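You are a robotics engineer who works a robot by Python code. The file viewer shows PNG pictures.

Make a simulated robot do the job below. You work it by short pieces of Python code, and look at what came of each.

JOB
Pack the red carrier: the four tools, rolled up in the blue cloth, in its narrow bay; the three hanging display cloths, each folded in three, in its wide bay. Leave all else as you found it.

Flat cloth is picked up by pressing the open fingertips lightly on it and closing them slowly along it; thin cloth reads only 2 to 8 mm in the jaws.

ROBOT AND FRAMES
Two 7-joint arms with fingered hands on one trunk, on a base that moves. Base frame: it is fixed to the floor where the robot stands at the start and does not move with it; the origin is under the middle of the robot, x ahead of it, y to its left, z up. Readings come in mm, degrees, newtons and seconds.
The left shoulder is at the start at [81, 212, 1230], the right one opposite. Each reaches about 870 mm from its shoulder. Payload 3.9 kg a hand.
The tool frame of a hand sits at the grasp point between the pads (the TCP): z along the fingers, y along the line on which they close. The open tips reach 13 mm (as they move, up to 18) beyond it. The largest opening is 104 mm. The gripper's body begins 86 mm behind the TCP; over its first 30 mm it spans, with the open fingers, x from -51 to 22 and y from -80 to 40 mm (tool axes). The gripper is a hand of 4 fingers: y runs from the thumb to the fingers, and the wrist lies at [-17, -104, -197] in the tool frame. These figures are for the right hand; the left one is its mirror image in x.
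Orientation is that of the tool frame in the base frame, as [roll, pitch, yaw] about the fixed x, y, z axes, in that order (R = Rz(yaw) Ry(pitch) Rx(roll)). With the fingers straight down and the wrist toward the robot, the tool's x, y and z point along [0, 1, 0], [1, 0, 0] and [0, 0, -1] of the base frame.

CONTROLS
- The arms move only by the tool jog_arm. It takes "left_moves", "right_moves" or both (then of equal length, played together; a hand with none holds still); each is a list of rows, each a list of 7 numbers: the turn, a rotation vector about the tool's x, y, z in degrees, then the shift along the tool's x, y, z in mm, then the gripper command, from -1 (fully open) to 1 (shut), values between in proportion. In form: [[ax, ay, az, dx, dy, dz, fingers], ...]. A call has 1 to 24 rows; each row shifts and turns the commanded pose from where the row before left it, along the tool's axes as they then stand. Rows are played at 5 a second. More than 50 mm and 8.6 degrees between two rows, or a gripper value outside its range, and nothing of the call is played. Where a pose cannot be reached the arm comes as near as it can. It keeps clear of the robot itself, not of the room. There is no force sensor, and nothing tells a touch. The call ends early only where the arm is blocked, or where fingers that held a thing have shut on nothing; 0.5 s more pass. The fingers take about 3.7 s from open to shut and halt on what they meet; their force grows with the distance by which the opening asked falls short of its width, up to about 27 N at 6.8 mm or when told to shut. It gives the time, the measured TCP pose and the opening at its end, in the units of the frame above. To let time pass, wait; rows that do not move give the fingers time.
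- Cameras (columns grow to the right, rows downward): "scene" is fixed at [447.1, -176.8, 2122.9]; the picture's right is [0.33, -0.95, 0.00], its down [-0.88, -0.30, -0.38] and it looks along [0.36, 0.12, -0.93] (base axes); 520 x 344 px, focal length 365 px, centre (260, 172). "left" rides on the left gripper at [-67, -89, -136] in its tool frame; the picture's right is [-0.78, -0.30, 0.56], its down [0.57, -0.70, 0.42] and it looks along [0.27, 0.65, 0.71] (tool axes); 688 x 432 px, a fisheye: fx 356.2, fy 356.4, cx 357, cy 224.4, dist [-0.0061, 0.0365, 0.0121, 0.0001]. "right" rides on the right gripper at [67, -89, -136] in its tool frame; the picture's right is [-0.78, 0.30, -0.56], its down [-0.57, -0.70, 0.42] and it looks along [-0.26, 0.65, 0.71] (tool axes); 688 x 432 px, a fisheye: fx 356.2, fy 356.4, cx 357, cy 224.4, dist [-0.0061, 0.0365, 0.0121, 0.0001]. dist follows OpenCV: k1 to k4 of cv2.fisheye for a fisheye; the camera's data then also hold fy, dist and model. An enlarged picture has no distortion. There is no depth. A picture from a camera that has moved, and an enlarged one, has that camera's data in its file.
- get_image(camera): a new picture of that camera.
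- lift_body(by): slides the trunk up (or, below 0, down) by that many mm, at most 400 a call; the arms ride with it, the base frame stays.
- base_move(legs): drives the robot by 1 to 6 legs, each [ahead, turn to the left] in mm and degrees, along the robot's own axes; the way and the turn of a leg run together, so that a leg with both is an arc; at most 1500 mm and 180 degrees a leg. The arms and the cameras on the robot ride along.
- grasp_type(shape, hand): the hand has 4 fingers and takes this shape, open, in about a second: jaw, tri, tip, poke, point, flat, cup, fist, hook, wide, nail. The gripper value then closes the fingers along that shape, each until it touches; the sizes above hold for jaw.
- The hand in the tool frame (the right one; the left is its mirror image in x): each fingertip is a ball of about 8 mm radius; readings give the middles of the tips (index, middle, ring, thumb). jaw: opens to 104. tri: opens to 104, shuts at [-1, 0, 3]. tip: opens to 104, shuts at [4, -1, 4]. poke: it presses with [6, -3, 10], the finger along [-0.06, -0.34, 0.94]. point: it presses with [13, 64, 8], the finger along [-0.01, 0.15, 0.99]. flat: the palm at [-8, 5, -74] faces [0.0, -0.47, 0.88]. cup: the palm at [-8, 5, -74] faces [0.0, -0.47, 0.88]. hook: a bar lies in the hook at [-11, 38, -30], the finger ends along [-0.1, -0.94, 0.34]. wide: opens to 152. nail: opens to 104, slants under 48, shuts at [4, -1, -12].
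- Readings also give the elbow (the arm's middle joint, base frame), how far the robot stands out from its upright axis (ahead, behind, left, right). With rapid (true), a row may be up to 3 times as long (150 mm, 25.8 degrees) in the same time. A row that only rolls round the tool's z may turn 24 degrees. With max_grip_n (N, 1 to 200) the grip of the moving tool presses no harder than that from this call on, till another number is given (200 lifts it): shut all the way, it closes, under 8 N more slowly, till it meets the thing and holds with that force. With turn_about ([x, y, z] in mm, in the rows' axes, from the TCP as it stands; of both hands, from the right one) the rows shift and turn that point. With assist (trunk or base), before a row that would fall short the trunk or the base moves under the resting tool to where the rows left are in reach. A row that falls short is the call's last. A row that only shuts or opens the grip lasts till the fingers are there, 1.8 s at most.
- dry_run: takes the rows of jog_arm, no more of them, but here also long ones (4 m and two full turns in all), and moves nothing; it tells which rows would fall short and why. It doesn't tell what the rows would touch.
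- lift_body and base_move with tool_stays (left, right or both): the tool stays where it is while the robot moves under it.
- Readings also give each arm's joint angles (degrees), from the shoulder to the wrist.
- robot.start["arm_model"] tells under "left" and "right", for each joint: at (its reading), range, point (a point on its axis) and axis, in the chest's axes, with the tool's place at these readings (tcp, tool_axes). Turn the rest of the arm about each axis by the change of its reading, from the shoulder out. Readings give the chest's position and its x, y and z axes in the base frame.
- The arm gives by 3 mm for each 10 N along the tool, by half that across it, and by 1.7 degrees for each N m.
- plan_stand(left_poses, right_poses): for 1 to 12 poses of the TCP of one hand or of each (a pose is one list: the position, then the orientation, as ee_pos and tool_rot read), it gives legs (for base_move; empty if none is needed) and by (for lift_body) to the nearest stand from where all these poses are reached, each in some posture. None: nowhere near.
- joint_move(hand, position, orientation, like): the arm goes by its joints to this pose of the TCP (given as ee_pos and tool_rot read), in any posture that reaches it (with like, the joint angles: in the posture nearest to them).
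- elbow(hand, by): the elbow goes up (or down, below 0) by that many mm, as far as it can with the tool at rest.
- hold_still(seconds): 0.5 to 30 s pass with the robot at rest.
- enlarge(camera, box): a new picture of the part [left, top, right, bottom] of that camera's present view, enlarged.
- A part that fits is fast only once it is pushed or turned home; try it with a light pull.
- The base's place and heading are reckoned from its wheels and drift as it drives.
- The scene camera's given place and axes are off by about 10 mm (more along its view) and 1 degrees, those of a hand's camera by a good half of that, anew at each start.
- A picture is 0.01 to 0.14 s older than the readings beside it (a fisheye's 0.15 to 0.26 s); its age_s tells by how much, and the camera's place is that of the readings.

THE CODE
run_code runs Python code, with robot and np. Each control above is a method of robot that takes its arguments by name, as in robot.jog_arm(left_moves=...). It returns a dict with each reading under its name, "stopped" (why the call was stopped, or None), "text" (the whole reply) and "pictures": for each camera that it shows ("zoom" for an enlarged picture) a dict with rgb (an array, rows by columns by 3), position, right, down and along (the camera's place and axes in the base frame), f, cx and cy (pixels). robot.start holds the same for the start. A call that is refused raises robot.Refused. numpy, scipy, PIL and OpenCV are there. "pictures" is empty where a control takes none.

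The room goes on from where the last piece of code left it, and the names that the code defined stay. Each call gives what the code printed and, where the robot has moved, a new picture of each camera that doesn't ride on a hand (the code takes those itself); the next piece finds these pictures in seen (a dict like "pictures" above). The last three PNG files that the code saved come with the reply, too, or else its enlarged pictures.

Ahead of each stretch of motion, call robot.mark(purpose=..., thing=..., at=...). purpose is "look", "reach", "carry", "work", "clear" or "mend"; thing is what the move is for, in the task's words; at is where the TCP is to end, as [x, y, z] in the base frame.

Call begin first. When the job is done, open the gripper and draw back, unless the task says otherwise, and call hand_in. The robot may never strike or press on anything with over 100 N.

Request:
begin()

```text
The code runs in /workdir/runs/start0.
t: 0.0
left_ee_pos: [573.9, 245.9, 1537.4]
left_tool_rot: [-179.7, -0.2, 89.9]
left_opening: 103.6
left_shape: jaw
left_fingertips: [[-11.8, 59.3, 2.8], [11.9, 60.3, 3.9], [35.0, 59.9, 0.0], [0.2, -60.3, 1.3]]
left_joint angles: [148.5, 43.9, -116.2, 28.7, 126.9, -98.2, 11.7]
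left_elbow: [232.9, 247.0, 1475.0]
right_ee_pos: [485.5, -192.8, 1470.9]
right_tool_rot: [-179.9, 0.1, 90.2]
right_opening: 103.6
right_shape: jaw
right_fingertips: [[11.7, 59.3, 3.4], [-10.3, 59.8, 4.5], [-34.9, 59.2, 0.3], [0.3, -60.2, 1.1]]
right_joint angles: [139.3, 72.9, -84.5, 67.1, -76.1, 102.8, -154.6]
right_elbow: [202.9, -381.9, 1430.9]
trunk travel left (down, up): [-646.0, 294.0]
robot x, y, heading: [-0.7, 1.1, 0.1]
stands out: [650.0, 240.0, 320.0, 450.0]
chest position: [0.3, -0.0, 1193.4]
chest axes: [[1.0, 0.0, -0.0002], [0.0, 1.0, 0.0], [0.0002, 0.0, 1.0]]
at 0 s; pictures: scene
```

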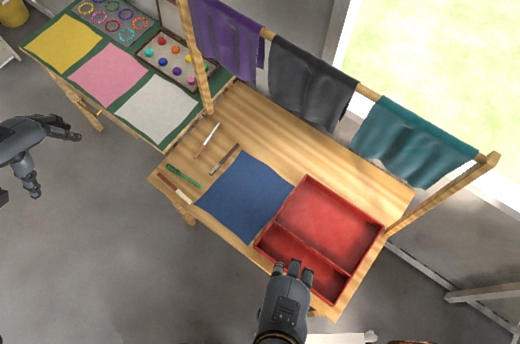

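```python
import numpy as np, cv2, json
from PIL import Image
print(robot.start.keys())
print(robot.start['arm_model'])
for c in ['left','right']:
    r=robot.get_image(camera=c)
    p=r['pictures'][c]
    print({k:v for k,v in p.items() if k!='rgb'})
    Image.fromarray(p['rgb']).save(f'{c}.png')
r=robot.enlarge(camera='scene',box=[130,80,430,330])
p=r['pictures']['zoom']
print({k:v for k,v in p.items() if k!='rgb'}, p['rgb'].shape)
Image.fromarray(p['rgb']).save('z.png')
print({k:v for k,v in robot.start['pictures']['scene'].items() if k!='rgb'})
```

```text
dict_keys(['stopped', 'text', 't', 'left_ee_pos', 'left_tool_rot', 'left_opening', 'left_shape', 'left_fingertips', 'left_joint angles', 'left_elbow', 'right_ee_pos', 'right_tool_rot', 'right_opening', 'right_shape', 'right_fingertips', 'right_joint angles', 'right_elbow', 'trunk travel left (down, up)', 'robot x, y, heading', 'stands out', 'chest position', 'chest axes', 'pictures', 'arm_model'])
{'left': {'at': [148.5, 43.94, -116.22, 28.67, 126.86, -98.21, 11.65], 'range': [[-66.0, 170.0], [-23.0, 147.0], [-147.0, 147.0], [2.0, 144.0], [-164.0, 164.0], [-115.0, 115.0], [-172.0, 172.0]], 'point': [[69.8, 153.6, 0.1], [80.5, 211.8, 36.4], [121.0, 229.6, 111.1], [232.9, 247.3, 281.4], [299.6, 249.0, 372.7], [469.9, 262.1, 541.1], [502.8, 262.2, 497.0]], 'axis': [[0.0, -0.9553, -0.2955], [-0.8527, -0.1544, 0.4991], [-0.4665, -0.2051, -0.8604], [0.6611, 0.5655, -0.4931], [-0.6912, 0.2033, -0.6934], [-0.163, -0.9788, -0.1245], [-0.5981, -0.0023, 0.8014]], 'slides': [False, False, False, False, False, False, False], 'tcp': [573.4, 245.9, 344.0], 'tool_axes': [[0.0012, 1.0, 0.0037], [1.0, -0.0012, -0.0046], [-0.0046, 0.0037, -1.0]]}, 'right': {'at': [139.26, 72.93, -84.45, 67.1, -76.14, 102.76, -154.61], 'range': [[-66.0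, 170.0], [-23.0, 147.0], [-147.0, 147.0], [2.0, 144.0], [-164.0, 164.0], [-115.0, 115.0], [-172.0, 172.0]], 'point': [[69.8, -153.5, 0.1], [83.2, -212.3, 34.6], [115.1, -269.9, 91.1], [203.2, -382.2, 237.7], [270.1, -363.0, 326.8], [380.9, -209.7, 474.3], [413.9, -209.7, 430.3]], 'axis': [[0.0, -0.9553, 0.2955], [0.7578, -0.1929, -0.6234], [0.3673, -0.6635, 0.6518], [-0.8063, 0.1221, 0.5787], [0.57, 0.4218, 0.7052], [-0.3465, 0.9015, -0.2592], [0.6007, 0.0011, -0.7995]], 'slides': [False, False, False, False, False, False, False], 'tcp': [485.0, -192.8, 277.5], 'tool_axes': [[-0.0041, 1.0, -0.0017], [1.0, 0.0041, -0.0014], [-0.0014, -0.0017, -1.0]]}}
{'position': array([ 486.4,  178.3, 1674.4]), 'right': array([-0.3003, -0.7727, -0.5594]), 'down': array([-0.7024,  0.5759, -0.4183]), 'along': array([ 0.6453,  0.2673, -0.7156]), 'f': 356.2, 'cx': 357.0, 'cy': 224.4, 'fy': 356.4, 'dist': array([-0.0061,  0.0365,  0.0121,  0.0001]), 'model': 'fisheye', 'age_s': 0.212}
{'position': array([ 397.4, -126.4, 1607.5]), 'right': array([ 0.3002, -0.7743,  0.5571]), 'down': array([-0.7   , -0.5756, -0.4227]), 'along': array([ 0.648 , -0.263 , -0.7149]), 'f': 356.2, 'cx': 357.0, 'cy': 224.4, 'fy': 356.4, 'dist': array([-0.0061,  0.0365,  0.0121,  0.0001]), 'model': 'fisheye', 'age_s': 0.211}
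{'position': array([ 447.1, -176.8, 2122.9]), 'right': array([ 0.3253, -0.9456,  0.    ]), 'down': array([-0.8758, -0.3013, -0.377 ]), 'along': array([ 0.3565,  0.1227, -0.9262]), 'f': 502.1, 'cx': 232.5, 'cy': 126.6, 'age_s': 0.11} (344, 520, 3)
{'position': array([ 447.1, -176.8, 2122.9]), 'right': array([ 0.3253, -0.9456,  0.    ]), 'down': array([-0.8758, -0.3013, -0.377 ]), 'along': array([ 0.3565,  0.1227, -0.9262]), 'f': 364.9, 'cx': 260.0, 'cy': 172.0, 'age_s': 0.11}
at 0 s; pictures: left.png, right.png, z.png
```

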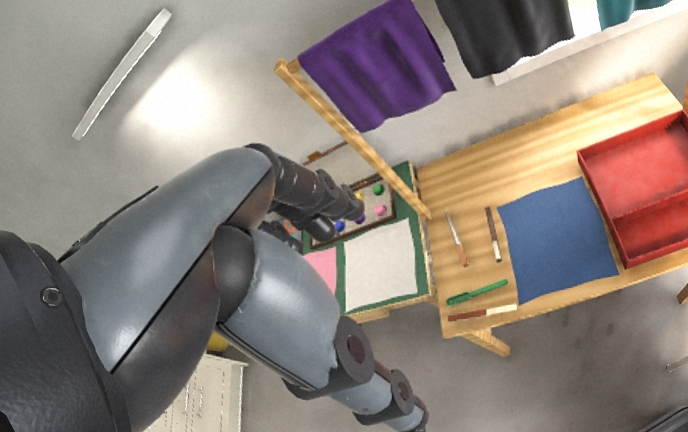

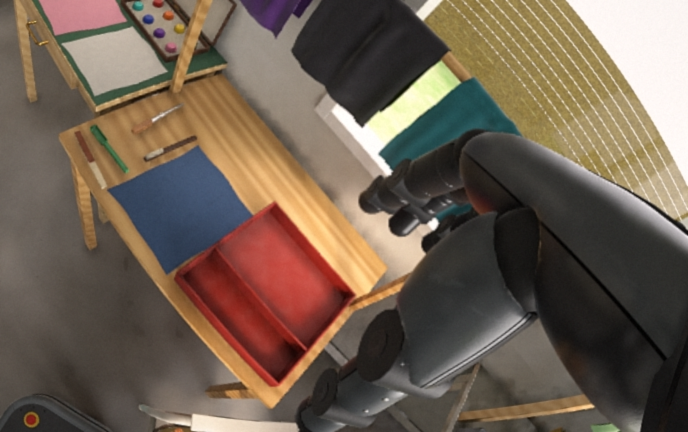

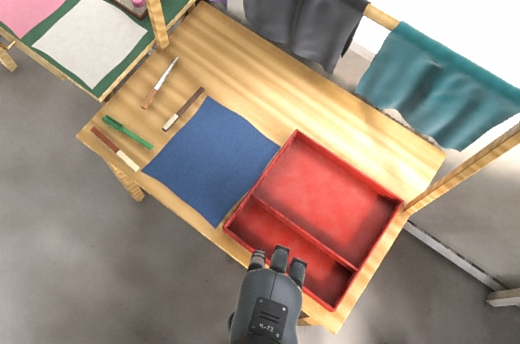

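```python
import pickle
P={}
def cam(c):
    p=robot.get_image(camera=c)['pictures'][c]; return p
def zoom(c,box):
    return robot.enlarge(camera=c,box=box)['pictures']['zoom']
def save(p,name,s=1):
    im=Image.fromarray(p['rgb'] if isinstance(p,dict) else p)
    if s!=1: im=im.resize((int(im.width*s),int(im.height*s)),Image.LANCZOS)
    im.save(name)
def ray(p,u,v):
    if p.get('model')=='fisheye':
        K=np.array([[p['f'],0,p['cx']],[0,p['fy'],p['cy']],[0,0,1.]])
        x,y=(u-p['cx'])/p['f'],(v-p['cy'])/p['fy']
        td=np.hypot(x,y); k=p['dist']; t=td
        for _ in range(20):
            t=t-(t*(1+k[0]*t**2+k[1]*t**4+k[2]*t**6+k[3]*t**8)-td)/(1+3*k[0]*t**2+5*k[1]*t**4+7*k[2]*t**6+9*k[3]*t**8)
        d=np.array([x/max(td,1e-9)*np.sin(t),y/max(td,1e-9)*np.sin(t),np.cos(t)])
    else:
        d=np.array([(u-p['cx'])/p['f'],(v-p['cy'])/p.get('fy',p['f']),1.])
    w=d[0]*np.array(p['right'])+d[1]*np.array(p['down'])+d[2]*np.array(p['along'])
    return np.array(p['position'],float),w/np.linalg.norm(w)
def proj(p,X):
    X=np.array(X,float)-p['position']
    x,y,z=X@p['right'],X@p['down'],X@p['along']
    if p.get('model')=='fisheye':
        r=np.hypot(x,y); t=np.arctan2(r,z); k=p['dist']
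        td=t*(1+k[0]*t**2+k[1]*t**4+k[2]*t**6+k[3]*t**8)
        return np.array([p['cx']+p['f']*td*x/r,p['cy']+p['fy']*td*y/r])
    return np.array([p['cx']+p['f']*x/z,p['cy']+p.get('fy',p['f'])*y/z])
def onz(p,u,v,z):
    o,d=ray(p,u,v); return o+d*(z-o[2])/d[2]
def onx(p,u,v,x):
    o,d=ray(p,u,v); return o+d*(x-o[0])/d[0]
def tri(*obs):
    A=np.zeros((3,3));b=np.zeros(3);R=[]
    for p,u,v in obs:
        o,d=ray(p,u,v);M=np.eye(3)-np.outer(d,d);A+=M;b+=M@o;R.append((o,M))
    X=np.linalg.solve(A,b)
    return X.round(1),[round(float(np.linalg.norm(M@(X-o))),1) for o,M in R]
for c in ['scene','left','right']: P[c+'0']=cam(c)
P['s1']=zoom('scene',[140,110,270,230])
P['l1']=zoom('left',[420,170,640,340])
P['r1']=zoom('right',[50,80,270,280])
for k in ['s1','l1','r1']:
    save(P[k],k+'.png',2); print(P[k]['rgb'].shape)
```

```text
(344, 520, 3)
(688, 688, 3)
(688, 688, 3)
at 0 s; pictures: s1.png, l1.png, r1.png
```

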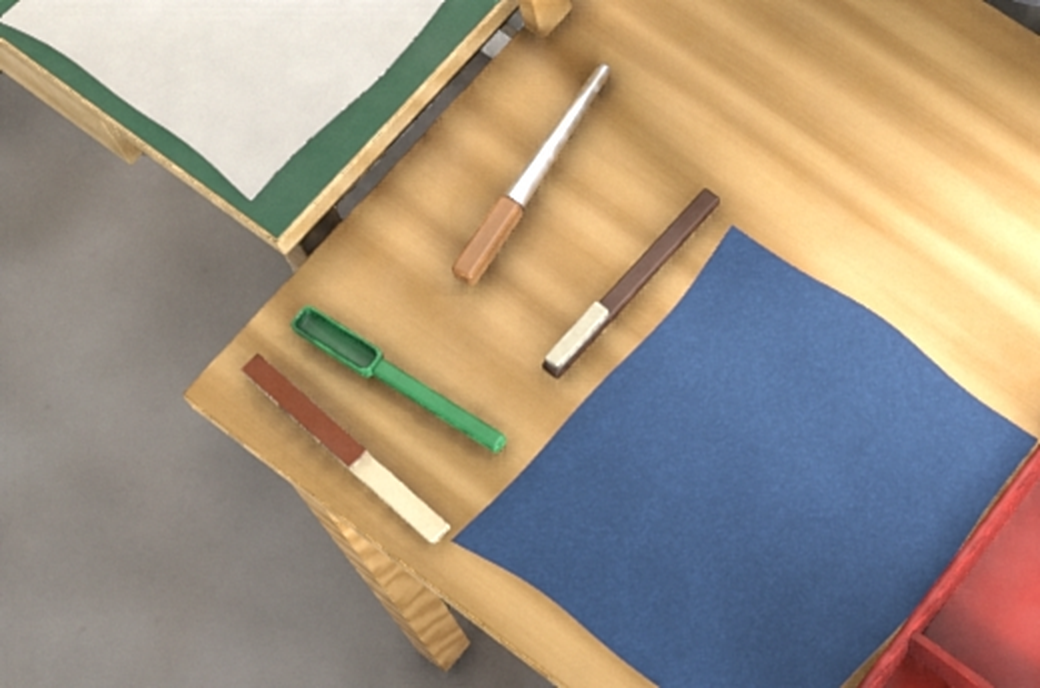

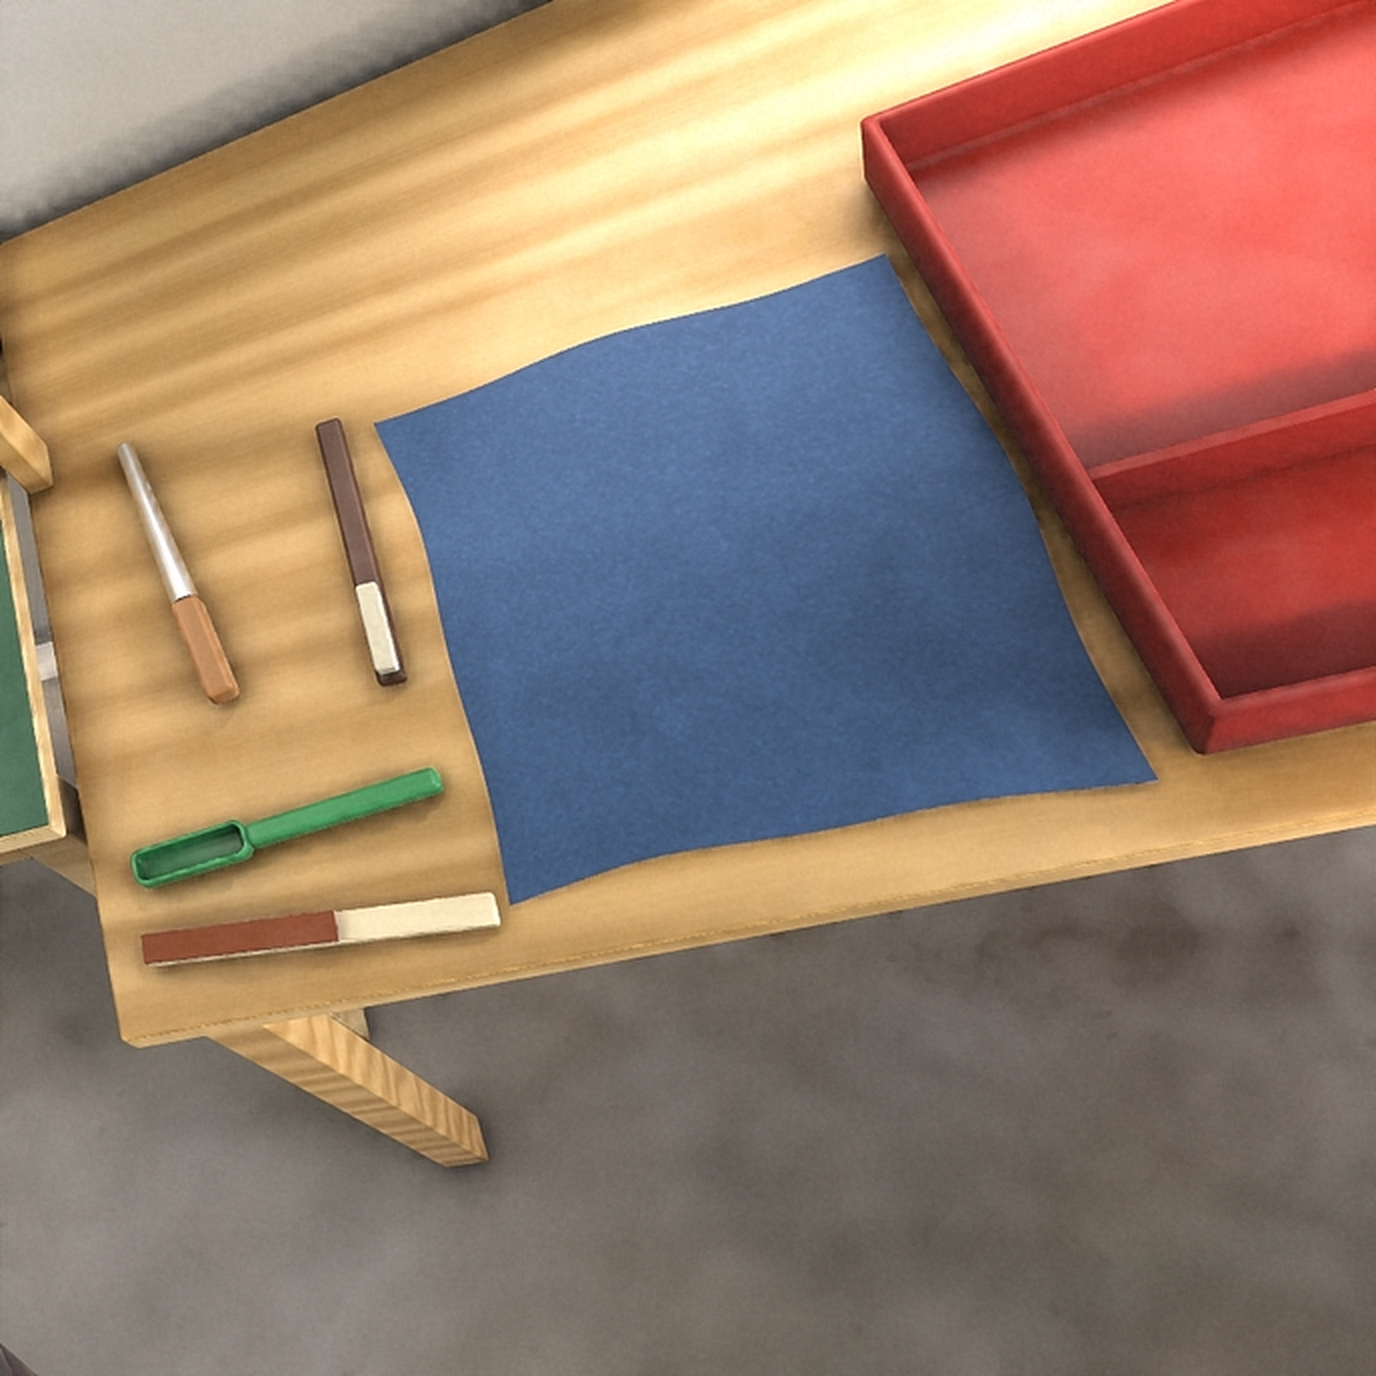

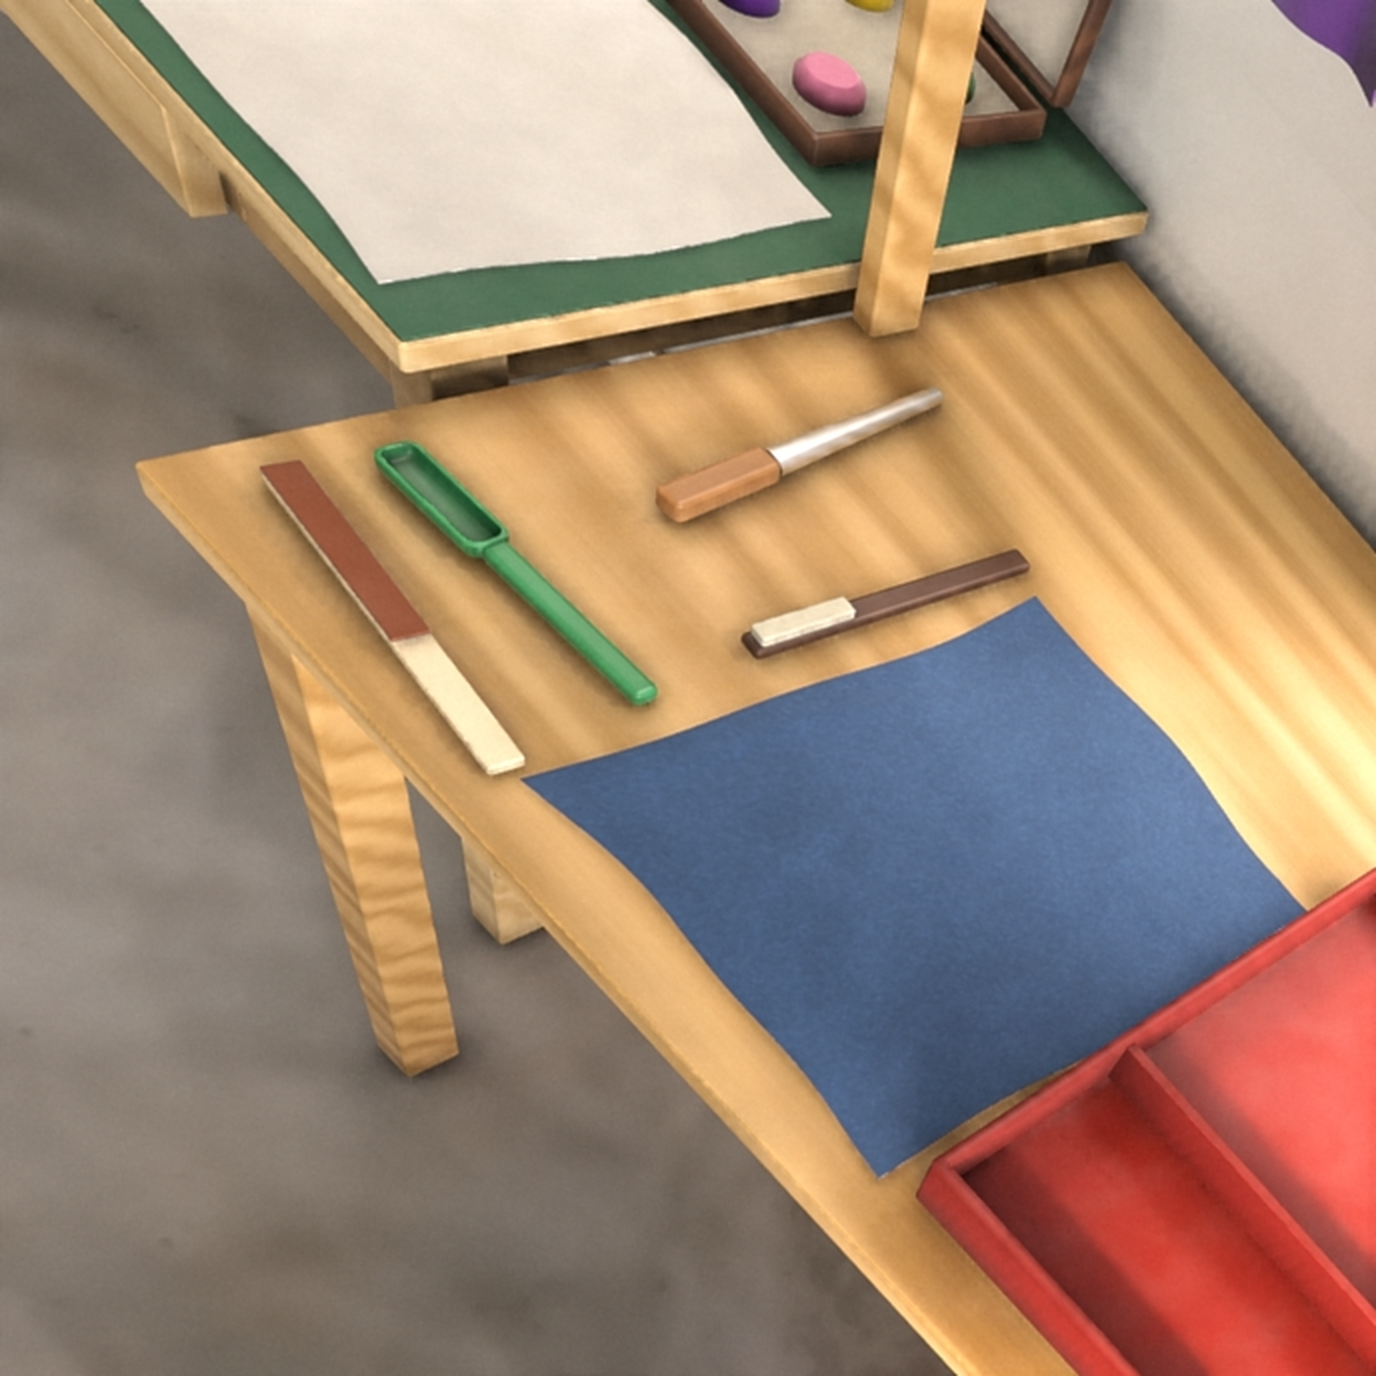

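```python
P['s2']=zoom('scene',[240,160,420,325])
P['s3']=zoom('scene',[160,0,510,230])
P['r2']=zoom('right',[150,180,400,420])
save(P['s2'],'s2.png',2);save(P['s3'],'s3.png',2);save(P['r2'],'r2.png',1.5)
def T(*a):
    obs=[]
    for k,u,v,s in a: obs.append((P[k],(u+.5)/s-.5,(v+.5)/s-.5))
    return tri(*obs)
print('cloth near-left',T(('s1',452,541,2),('l1',511,905,2),('r1',522,779,2)))
print('cloth far-left',T(('s1',733,226,2),('l1',375,423,2),('r1',1036,596,2)))
print('cloth near-right',T(('l1',1158,779,2),('r1',880,1178,2)))
print('cloth far-right',T(('l1',886,255,2),('s1',1036,438,2)))
print('table corner',T(('s1',185,396,2),('l1',122,1038,2),('r1',136,464,2)))
print('knife tip',T(('s1',605,67,2),('l1',123,445,2),('r1',940,397,2)))
print('knife end',T(('s1',462,275,2),('l1',225,695,2),('r1',668,500,2)))
print('stick end red',T(('s1',251,363,2),('l1',143,948,2),('r1',281,464,2)))
print('stick end white',T(('s1',442,535,2),('l1',498,908,2),('r1',507,768,2)))
print('scoop handle end',T(('s1',502,444,2),('l1',440,779,2),('r1',648,695,2)))
print('brush far end',T(('s1',712,194,2),('l1',328,423,2),('r1',1022,557,2)))
```

```text
cloth near-left (array([748. , 201.5, 782.2]), [5.8, 2.5, 4.9])
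cloth far-left (array([1025.1,  103.5,  786.2]), [6.6, 5.0, 6.0])
cloth near-right (array([661. , -48.9, 787.1]), [0.4, 0.4])
cloth far-right (array([ 946.4, -149.5,  775.5]), [6.4, 6.4])
table corner (array([783.8, 414.5, 783.8]), [5.6, 2.4, 7.5])
knife tip (array([1114.4,  233.8,  787.5]), [6.5, 5.0, 6.6])
knife end (array([921.2, 264.1, 800.7]), [7.5, 4.8, 6.1])
stick end red (array([817.2, 377.1, 796.1]), [5.7, 2.1, 6.9])
stick end white (array([748.1, 207.9, 786.4]), [6.2, 2.5, 5.8])
scoop handle end (array([819. , 193.7, 791.2]), [6.6, 3.7, 5.2])
brush far end (array([1041.1,  125. ,  790.7]), [7.2, 5.6, 6.3])
at 0 s; pictures: s2.png, s3.png, r2.png
```

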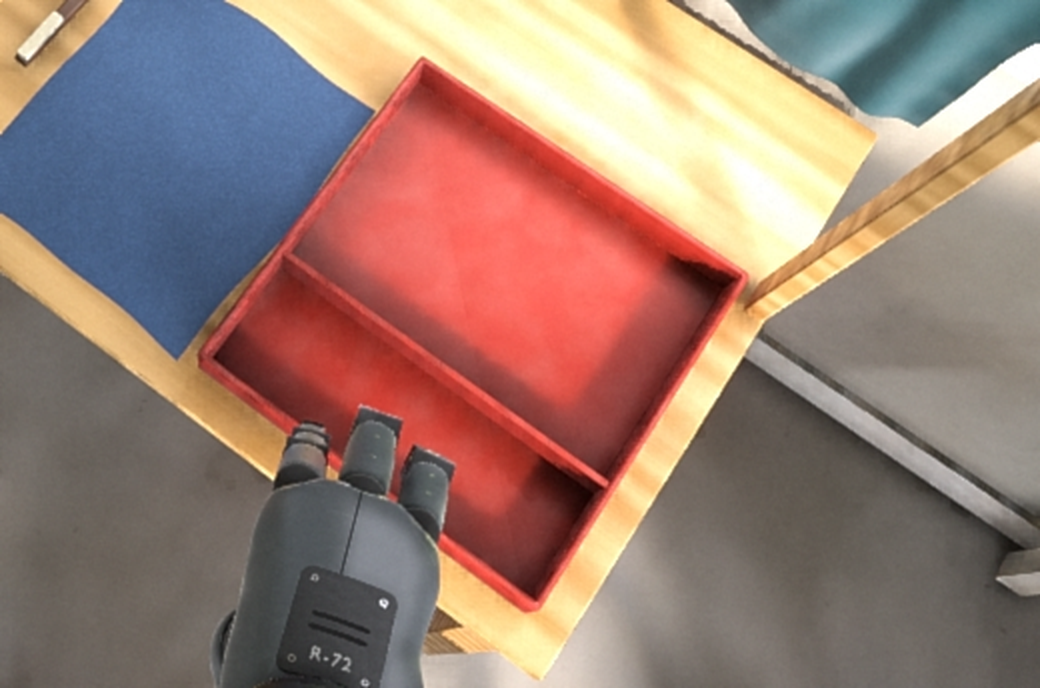

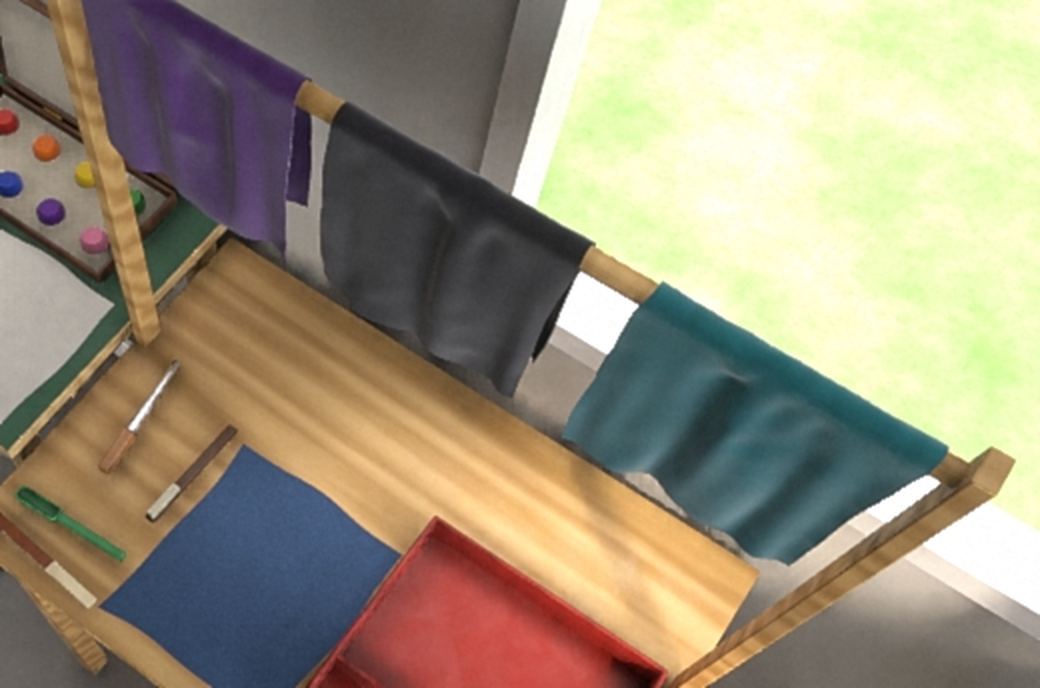

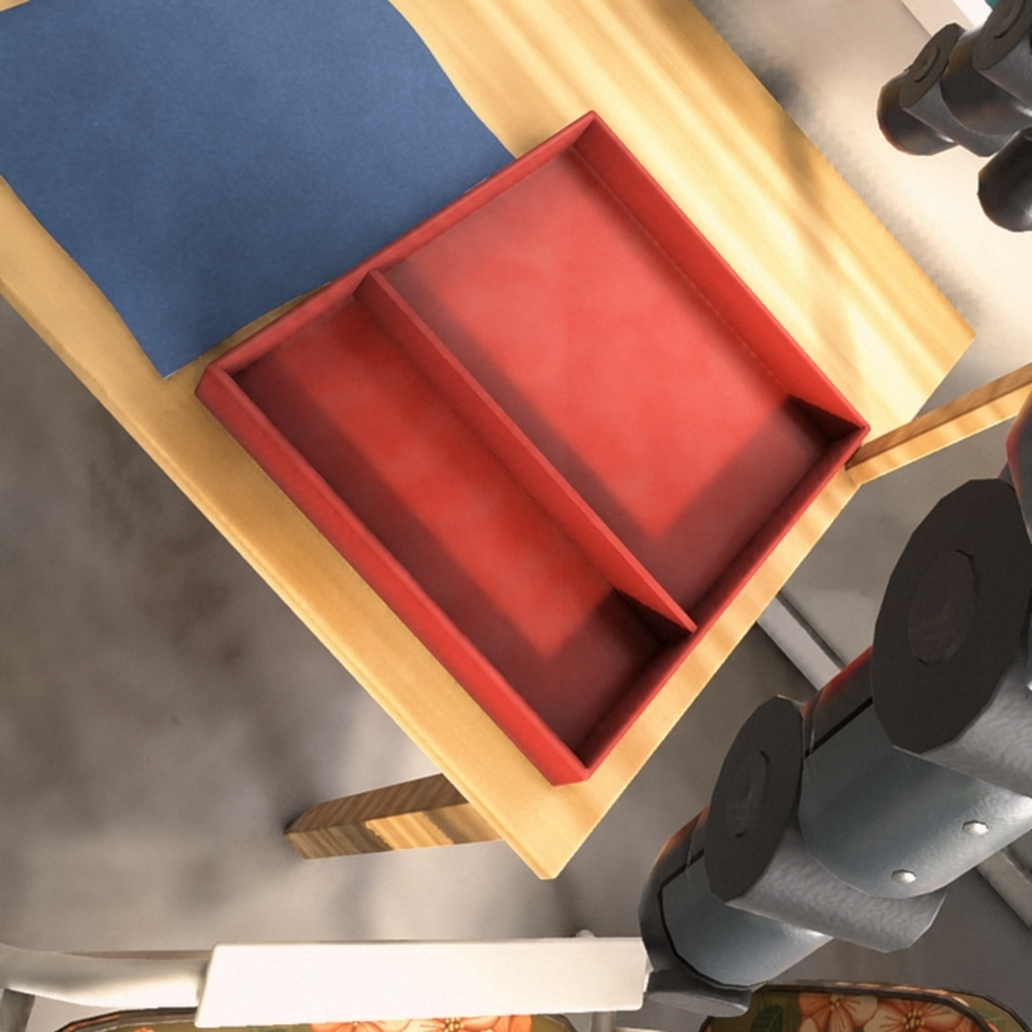

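```python
P['l3']=zoom('left',[260,0,520,200])
P['l4']=zoom('left',[430,0,688,200])
P['r3']=zoom('right',[230,0,540,260])
save(P['l3'],'l3.png',1.5);save(P['l4'],'l4.png',1.5);save(P['r3'],'r3.png',1.5)
print('carrier far-left top',T(('s2',422,58,2),('l1',864,120,2),('r2',593,111,1.5)))
print('carrier near-left top',T(('s2',200,356,2),('l1',1212,716,2),('r2',211,365,1.5)))
print('carrier near-left bot',T(('l1',1203,752,2),('r2',195,394,1.5)))
print('carrier far-right top',T(('s2',748,276,2),('r2',871,428,1.5)))
print('carrier near-right top',T(('s2',537,610,2),('r2',589,778,1.5)))
print('div left',T(('s2',287,256,2),('r2',374,271,1.5),('l1',1090,472,2)))
print('div right',T(('s2',607,485,2),('r2',694,629,1.5)))
print('table near right',T(('s2',541,680,2),('r2',553,877,1.5)))
print('table far right',T(('s2',876,136,2),('r2',975,335,1.5)))
print('table far left',T(('s3',232,238,2),('r1',1125,262,2)))
print('post left base',T(('s3',143,345,2),('r1',874,338,2)))
print('post right base',T(('s2',762,318,2),('r2',857,484,1.5)))
```

```text
carrier far-left top (array([ 988.7, -173.1,  831.4]), [6.0, 6.5, 4.6])
carrier near-left top (array([669. , -70.7, 824.9]), [4.8, 4.6, 2.8])
carrier near-left bot (array([661.9, -68.7, 787.7]), [0.3, 0.3])
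carrier far-right top (array([ 896.5, -500.6,  818.8]), [1.4, 1.4])
carrier near-right top (array([ 569.1, -396.6,  822.7]), [0.7, 0.7])
div left (array([ 776.9, -113.3,  824.6]), [4.1, 3.5, 3.6])
div right (array([ 685.7, -428.9,  807.6]), [0.5, 0.5])
table near right (array([ 523.4, -424.9,  755.3]), [0.8, 0.8])
table far right (array([1089.5, -601.3,  760.3]), [2.4, 2.4])
table far left (array([1360.2,  249.1,  759.9]), [6.2, 6.2])
post left base (array([1146.9,  304.8,  754.3]), [2.8, 2.8])
post right base (array([ 885.6, -538.4,  749.5]), [0.7, 0.7])
at 0 s; pictures: l3.png, l4.png, r3.png
```

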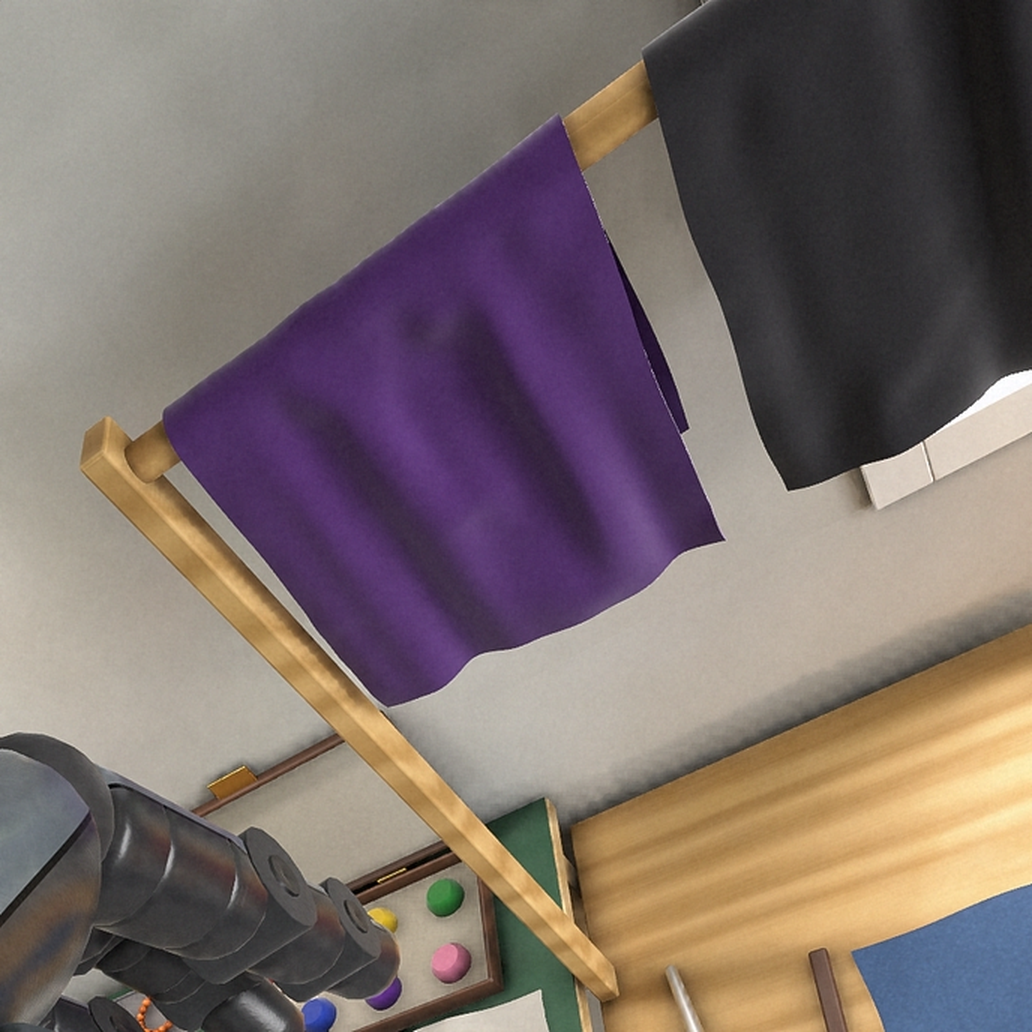

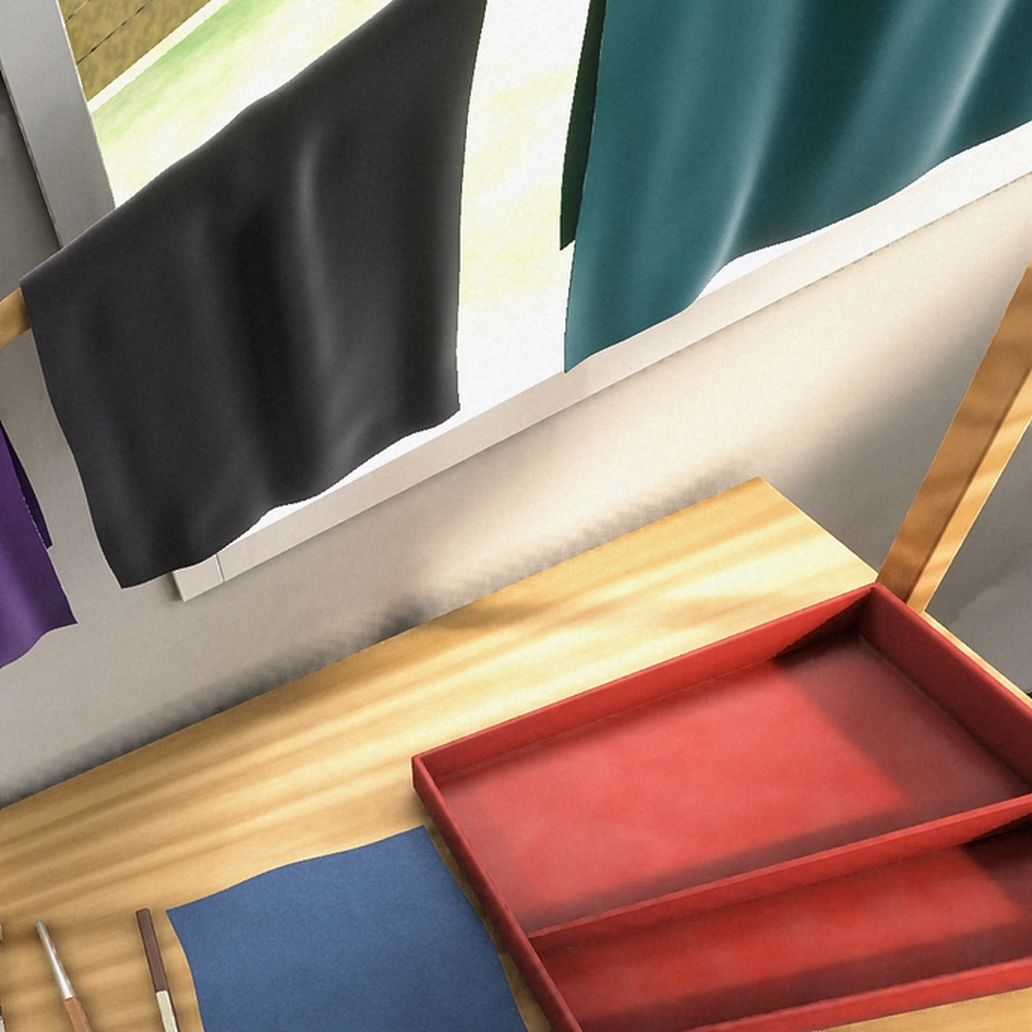

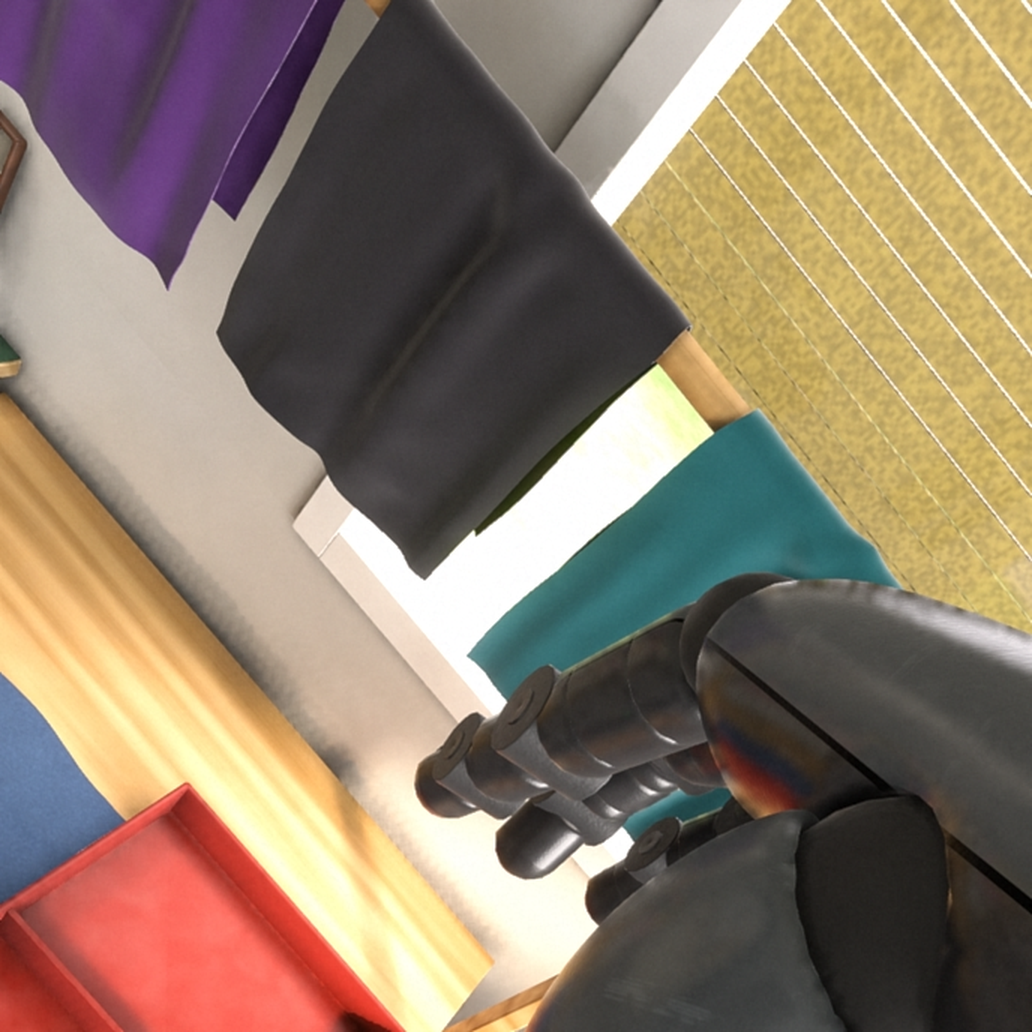

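```python
import time,datetime
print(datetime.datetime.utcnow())
from scipy.spatial.transform import Rotation as Rot
from scipy.optimize import least_squares
def Rm(rpy): return Rot.from_euler('xyz',rpy,degrees=True).as_matrix()
S0=robot.start
for k,p in P.items():
    p['cam']={'s':'scene','l':'left','r':'right'}[k[0]]
    p['Rt']=np.eye(3) if p['cam']=='scene' else Rm(S0[p['cam']+'_tool_rot'])
CAL={c:np.zeros(6) for c in ['scene','left','right']}
def corr(p,cal=None):
    x=(cal or CAL)[p['cam']]
    dR=Rot.from_rotvec(p['Rt']@np.radians(x[:3])).as_matrix()
    q=dict(p); q['position']=p['position']+p['Rt']@x[3:]
    for a in ['right','down','along']: q[a]=dR@p[a]
    return q
OBS={
'bNL':[('s1',452,541,2),('l1',511,905,2),('r1',522,779,2)],
'bFL':[('s1',733,226,2),('l1',375,423,2),('r1',1036,596,2),('l3',852,951,1.5),('l4',167,911,1.5),('s3',244,445,2)],
'bNR':[('l1',1158,779,2),('r1',880,1178,2),('s2',178,359,2),('r2',165,378,1.5)],
'bFR':[('l1',886,255,2),('l4',424,826,1.5)],
'tNL':[('s1',185,396,2),('l1',122,1038,2),('r1',136,464,2)],
'tFL':[('s3',232,238,2),('r1',1125,262,2),('l3',571,824,1.5)],
'tFR':[('s2',876,136,2),('r2',975,335,1.5),('l4',758,477,1.5),('r3',493,962,1.5),('s3',758,572,2)],
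'tNR':[('s2',541,678,2),('r2',553,875,1.5)],
'ktip':[('s1',605,67,2),('l1',123,445,2),('r1',940,397,2)],
'stR':[('s1',251,363,2),('l1',143,948,2),('r1',281,464,2)],
'stW':[('s1',442,535,2),('l1',498,908,2),('r1',507,766,2)],
'cFL':[('s2',422,58,2),('l1',864,120,2),('r2',593,111,1.5),('l4',413,757,1.5),('r3',188,784,1.5)],
'cNL':[('s2',200,356,2),('l1',1212,716,2),('r2',211,365,1.5)],
'cFR':[('s2',748,276,2),('r2',871,428,1.5),('l4',877,583,1.5)],
'cNR':[('s2',537,610,2),('r2',589,778,1.5)],
'dL':[('s2',287,256,2),('r2',374,271,1.5),('l1',1090,472,2)],
'dR':[('s2',607,485,2),('r2',694,629,1.5)],
'purFR':[('s3',284,254,2),('l3',725,541,1.5),('r3',168,290,1.5),('l4',76,623,1.5)],
'purBR':[('s3',307,205,2),('l3',689,430,1.5),('r3',235,220,1.5)],
'blkFL':[('l3',787,490,1.5),('r3',217,332,1.5),('l4',122,588,1.5)],
'blkFR':[('s3',512,397,2),('l4',459,409,1.5),('r3',425,579,1.5)],
'blkBR':[('s3',533,362,2),('r3',476,536,1.5)],
'teaFL':[('s3',562,438,2),('l4',566,373,1.5),('r3',468,655,1.5)],
'blkTR':[('s3',595,245,2),('r3',691,328,1.5)],
'teaTL':[('s3',662,282,2),('r3',757,409,1.5)],
'purTR':[('s3',311,80,2),('l3',560,115,1.5)],
'blkTL':[('s3',345,102,2),('l3',642,52,1.5)],
'whNR':[('s1',251,200,2),('r1',380,283,2)],
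'whFR':[('s3',113,303,2),('r1',831,216,2),('l3',543,991,1.5)],
'pink':[('s3',94,238,2),('r1',828,76,2),('l3',451,960,1.5)],
'sill':[('l3',877,509,1.5),('r3',320,557,1.5),('l4',184,601,1.5)],
}
TOP=['bNL','bFL','bNR','bFR','tNL','tFL','tFR','tNR']
def uv(o): k,u,v,s=o; return (u+.5)/s-.5,(v+.5)/s-.5
def BA(OBS,TOP):
    names=list(OBS)
    X0=np.array([tri(*[(corr(P[o[0]]),*uv(o)) for o in OBS[n]])[0] for n in names])
    cams=['scene','left','right']
    def f(x):
        cal={c:x[6*i:6*i+6] for i,c in enumerate(cams)}
        zt=x[18]; X=x[19:].reshape(-1,3); Q={k:corr(P[k],cal) for k in {o[0] for n in names for o in OBS[n]}}
        r=[]
        for n,Xi in zip(names,X):
            for o in OBS[n]:
                q=Q[o[0]]; r+=list((proj(q,Xi)-uv(o))/q['f']/0.0015)
            if n in TOP: r.append((Xi[2]-zt-(2 if n[0]=='b' else 0))/1.5)
        r+=list(cal['scene']/[.6,.6,.6,7,7,12])+list(cal['left']/[.5,.5,.5,4,4,4])+list(cal['right']/[.5,.5,.5,4,4,4])
        return np.array(r)
    s=least_squares(f,np.r_[np.zeros(18),770,X0.ravel()],loss='soft_l1')
    for i,c in enumerate(cams): CAL[c]=s.x[6*i:6*i+6]
    print('cost',s.cost,'zt',s.x[18],{c:CAL[c].round(2) for c in cams})
    return dict(zip(names,s.x[19:].reshape(-1,3))),s.x[18]
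X,ZT=BA(OBS,TOP)
ev=X['tNL']-X['tNR']+X['tFL']-X['tFR']; ev[2]=0; ev/=np.linalg.norm(ev); eu=np.array([ev[1],-ev[0],0])
print('ang',np.degrees(np.arctan2(eu[1],eu[0])))
for n in X: print(n,X[n].round(0),'uv',round(X[n]@eu),round(X[n]@ev), tri(*[(corr(P[o[0]]),*uv(o)) for o in OBS[n]])[1])
```

```text
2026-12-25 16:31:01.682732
code2:31: RuntimeWarning: invalid value encountered in scalar divide
  return np.array([p['cx']+p['f']*x/z,p['cy']+p.get('fy',p['f'])*y/z])
Traceback (most recent call last):
  File "code5", line 71, in <module>
    X,ZT=BA(OBS,TOP)
         ~~^^^^^^^^^
  File "code5", line 67, in BA
    s=least_squares(f,np.r_[np.zeros(18),770,X0.ravel()],loss='soft_l1')
ValueError: Residuals are not finite in the initial point.
at 0 s; pictures: none, as the robot has not moved
```

```python
OBS.pop('bFR'); TOP.remove('bFR')
X,ZT=BA(OBS,TOP)
ev=X['tNL']-X['tNR']+X['tFL']-X['tFR']; ev[2]=0; ev/=np.linalg.norm(ev); eu=np.array([ev[1],-ev[0],0])
print('ang',np.degrees(np.arctan2(eu[1],eu[0])))
for n in X: print(n,X[n].round(0),'uv',round(X[n]@eu),round(X[n]@ev), tri(*[(corr(P[o[0]]),*uv(o)) for o in OBS[n]])[1])
```

```text
cost 21.367940204699636 zt 777.9480553531637 {'scene': array([ 0.04,  0.26, -0.09,  0.24,  0.58, -4.31]), 'left': array([-0.01, -0.12, -0.44,  0.29, -1.28, -5.61]), 'right': array([ 0.03, -0.  ,  0.57, -0.47,  1.18,  3.95])}
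ang -17.882255501276923
bNL [747. 200. 780.] uv 650 420 [0.2, 0.5, 0.3]
bFL [1026.  102.  780.] uv 945 412 [0.5, 0.9, 0.4, 0.5, 0.7, 1.1]
bNR [664. -52. 780.] uv 648 154 [0.7, 0.6, 1.4, 0.2]
tNL [785. 415. 778.] uv 619 636 [0.9, 0.8, 0.4]
tFL [1339.  235.  778.] uv 1202 635 [0.4, 0.9, 1.2]
tFR [1070. -595.  778.] uv 1201 -237 [0.4, 0.6, 1.1, 0.6, 0.9]
tNR [ 518. -417.  778.] uv 621 -238 [0.1, 0.1]
ktip [1119.  234.  778.] uv 993 566 [1.1, 1.2, 1.1]
stR [819. 379. 788.] uv 664 612 [1.0, 0.7, 0.3]
stW [747. 207. 786.] uv 648 426 [0.6, 0.3, 0.5]
cFL [ 988. -175.  830.] uv 994 136 [0.6, 0.5, 0.4, 0.6, 1.1]
cNL [667. -72. 830.] uv 656 136 [0.8, 1.1, 1.4]
cFR [ 883. -496.  831.] uv 993 -201 [0.2, 0.4, 0.3]
cNR [ 561. -391.  843.] uv 654 -200 [0.0, 0.0]
dL [ 776. -114.  826.] uv 773 129 [1.9, 0.6, 1.3]
dR [ 675. -423.  827.] uv 772 -195 [0.3, 0.3]
purFR [1056.   47. 1195.] uv 990 368 [4.1, 2.4, 0.9, 1.0]
purBR [1080.   32. 1254.] uv 1018 362 [1.3, 1.4, 0.1]
blkFL [1052.    4. 1197.] uv 1000 327 [0.5, 0.3, 0.4]
blkFR [ 970. -210. 1207.] uv 987 98 [0.2, 0.3, 0.3]
blkBR [ 987. -218. 1248.] uv 1006 96 [0.6, 0.6]
teaFL [ 952. -266. 1192.] uv 988 39 [0.3, 0.4, 0.6]
blkTR [ 985. -227. 1434.] uv 1007 86 [0.4, 0.4]
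teaTL [ 969. -282. 1434.] uv 1009 29 [0.2, 0.2]
purTR [1070.   27. 1433.] uv 1010 355 [0.8, 0.8]
blkTL [1053.   -8. 1436.] uv 1004 316 [0.2, 0.2]
whNR [921. 416. 817.] uv 749 679 [0.0, 0.0]
whFR [1154.  341.  817.] uv 994 679 [2.5, 0.5, 2.4]
pink [1231.  401.  841.] uv 1048 759 [1.5, 1.5, 1.3]
sill [1344. -149.  867.] uv 1325 271 [2.8, 5.3, 2.5]
at 0 s; pictures: none, as the robot has not moved
```

```python
AM=S0['arm_model']
def fk(h,q,full=False):
    m=AM[h]; R=np.eye(3); t=np.zeros(3); pts=[];axs=[]
    for i in range(7):
        a=np.array(m['axis'][i]);a=a/np.linalg.norm(a);p=np.array(m['point'][i])
        pts.append(R@p+t);axs.append(R@a)
        Ri=Rot.from_rotvec(a*np.radians(q[i]-m['at'][i])).as_matrix()
        t=t+R@(p-Ri@p); R=R@Ri
    p=R@np.array(m['tcp'])+t; Rt=R@np.array(m['tool_axes']).T
    return (p,Rt,np.array(pts),np.array(axs)) if full else (p,Rt)
for h in ['left','right']:
    for q in [[0,0,0,0,0,0,0],[0,20,0,90,0,0,0],[0,20,0,90,0,45,0],[0,20,0,90,90,0,0]]:
        p,R,pts,ax=fk(h,q,True); print(h,q,'tcp',p.round(),'elbow',pts[3].round(),'wrist',pts[5].round(),'y',R[:,1].round(2),'z',R[:,2].round(2),'ax6',ax[5].round(2))
def UV(p): return np.array([p@eu,p@ev,p[2]])
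def B(u,v,z): return u*eu+v*ev+np.array([0,0,z])
# base outline
for px in [(5,420),(20,402),(45,394),(70,398),(100,412),(115,430)]:
    print([onz(corr(P['right0']),*px,z).round() for z in (200,300,400)])
P['l5']=zoom('left',[435,270,525,335]); P['l6']=zoom('left',[435,195,515,275]); P['r5']=zoom('right',[65,95,205,200])
save(P['l5'],'l5.png',1.5);save(P['l6'],'l6.png',1.5);save(P['r5'],'r5.png',1.5)
```

```text
left [0, 0, 0, 0, 0, 0, 0] tcp [  35.  268. -850.] elbow [ 100.  223. -289.] wrist [  70.  285. -630.] y [ 0.8  0.  -0.6] z [-0.6  0.  -0.8] ax6 [-0. -1. -0.]
left [0, 20, 0, 90, 0, 0, 0] tcp [ 660.  386. -317.] elbow [ 100.  322. -272.] wrist [ 441.  390. -279.] y [ 0.6  -0.27  0.75] z [ 0.8   0.21 -0.57] ax6 [-0.   -0.94 -0.34]
left [0, 20, 0, 90, 0, 45, 0] tcp [ 621.  329. -161.] elbow [ 100.  322. -272.] wrist [ 441.  390. -279.] y [-0.14 -0.34  0.93] z [ 0.99 -0.05  0.13] ax6 [-0.   -0.94 -0.34]
left [0, 20, 0, 90, 90, 0, 0] tcp [ 660.  315. -354.] elbow [ 100.  322. -272.] wrist [ 441.  353. -357.] y [0.6  0.75 0.27] z [ 0.8  -0.57 -0.21] ax6 [-0.   -0.34  0.94]
right [0, 0, 0, 0, 0, 0, 0] tcp [  35. -268. -850.] elbow [ 100. -223. -289.] wrist [  70. -285. -630.] y [ 0.8  0.  -0.6] z [-0.6 -0.  -0.8] ax6 [ 0. -1. -0.]
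right [0, 20, 0, 90, 0, 0, 0] tcp [ 660. -386. -317.] elbow [ 100. -322. -272.] wrist [ 440. -390. -279.] y [0.6  0.27 0.75] z [ 0.8  -0.21 -0.57] ax6 [ 0.   -0.94  0.34]
right [0, 20, 0, 90, 0, 45, 0] tcp [ 621. -329. -161.] elbow [ 100. -322. -272.] wrist [ 440. -390. -279.] y [-0.14  0.34  0.93] z [0.99 0.05 0.13] ax6 [ 0.   -0.94  0.34]
right [0, 20, 0, 90, 90, 0, 0] tcp [ 660. -315. -354.] elbow [ 100. -322. -272.] wrist [ 440. -353. -358.] y [ 0.6  -0.75  0.27] z [ 0.8   0.57 -0.21] ax6 [ 0.   -0.34 -0.94]
[array([ 83., 203., 200.]), array([106., 180., 300.]), array([128., 156., 400.])]
[array([159., 194., 200.]), array([176., 171., 300.]), array([193., 148., 400.])]
[array([227., 137., 200.]), array([239., 119., 300.]), array([252., 100., 400.])]
[array([263.,  58., 200.]), array([272.,  45., 300.]), array([282.,  32., 400.])]
[array([277., -54., 200.]), array([285., -59., 300.]), array([294., -65., 400.])]
[array([ 249., -129.,  200.]), array([ 260., -129.,  300.]), array([ 270., -129.,  400.])]
at 0 s; pictures: l5.png, l6.png, r5.png
```

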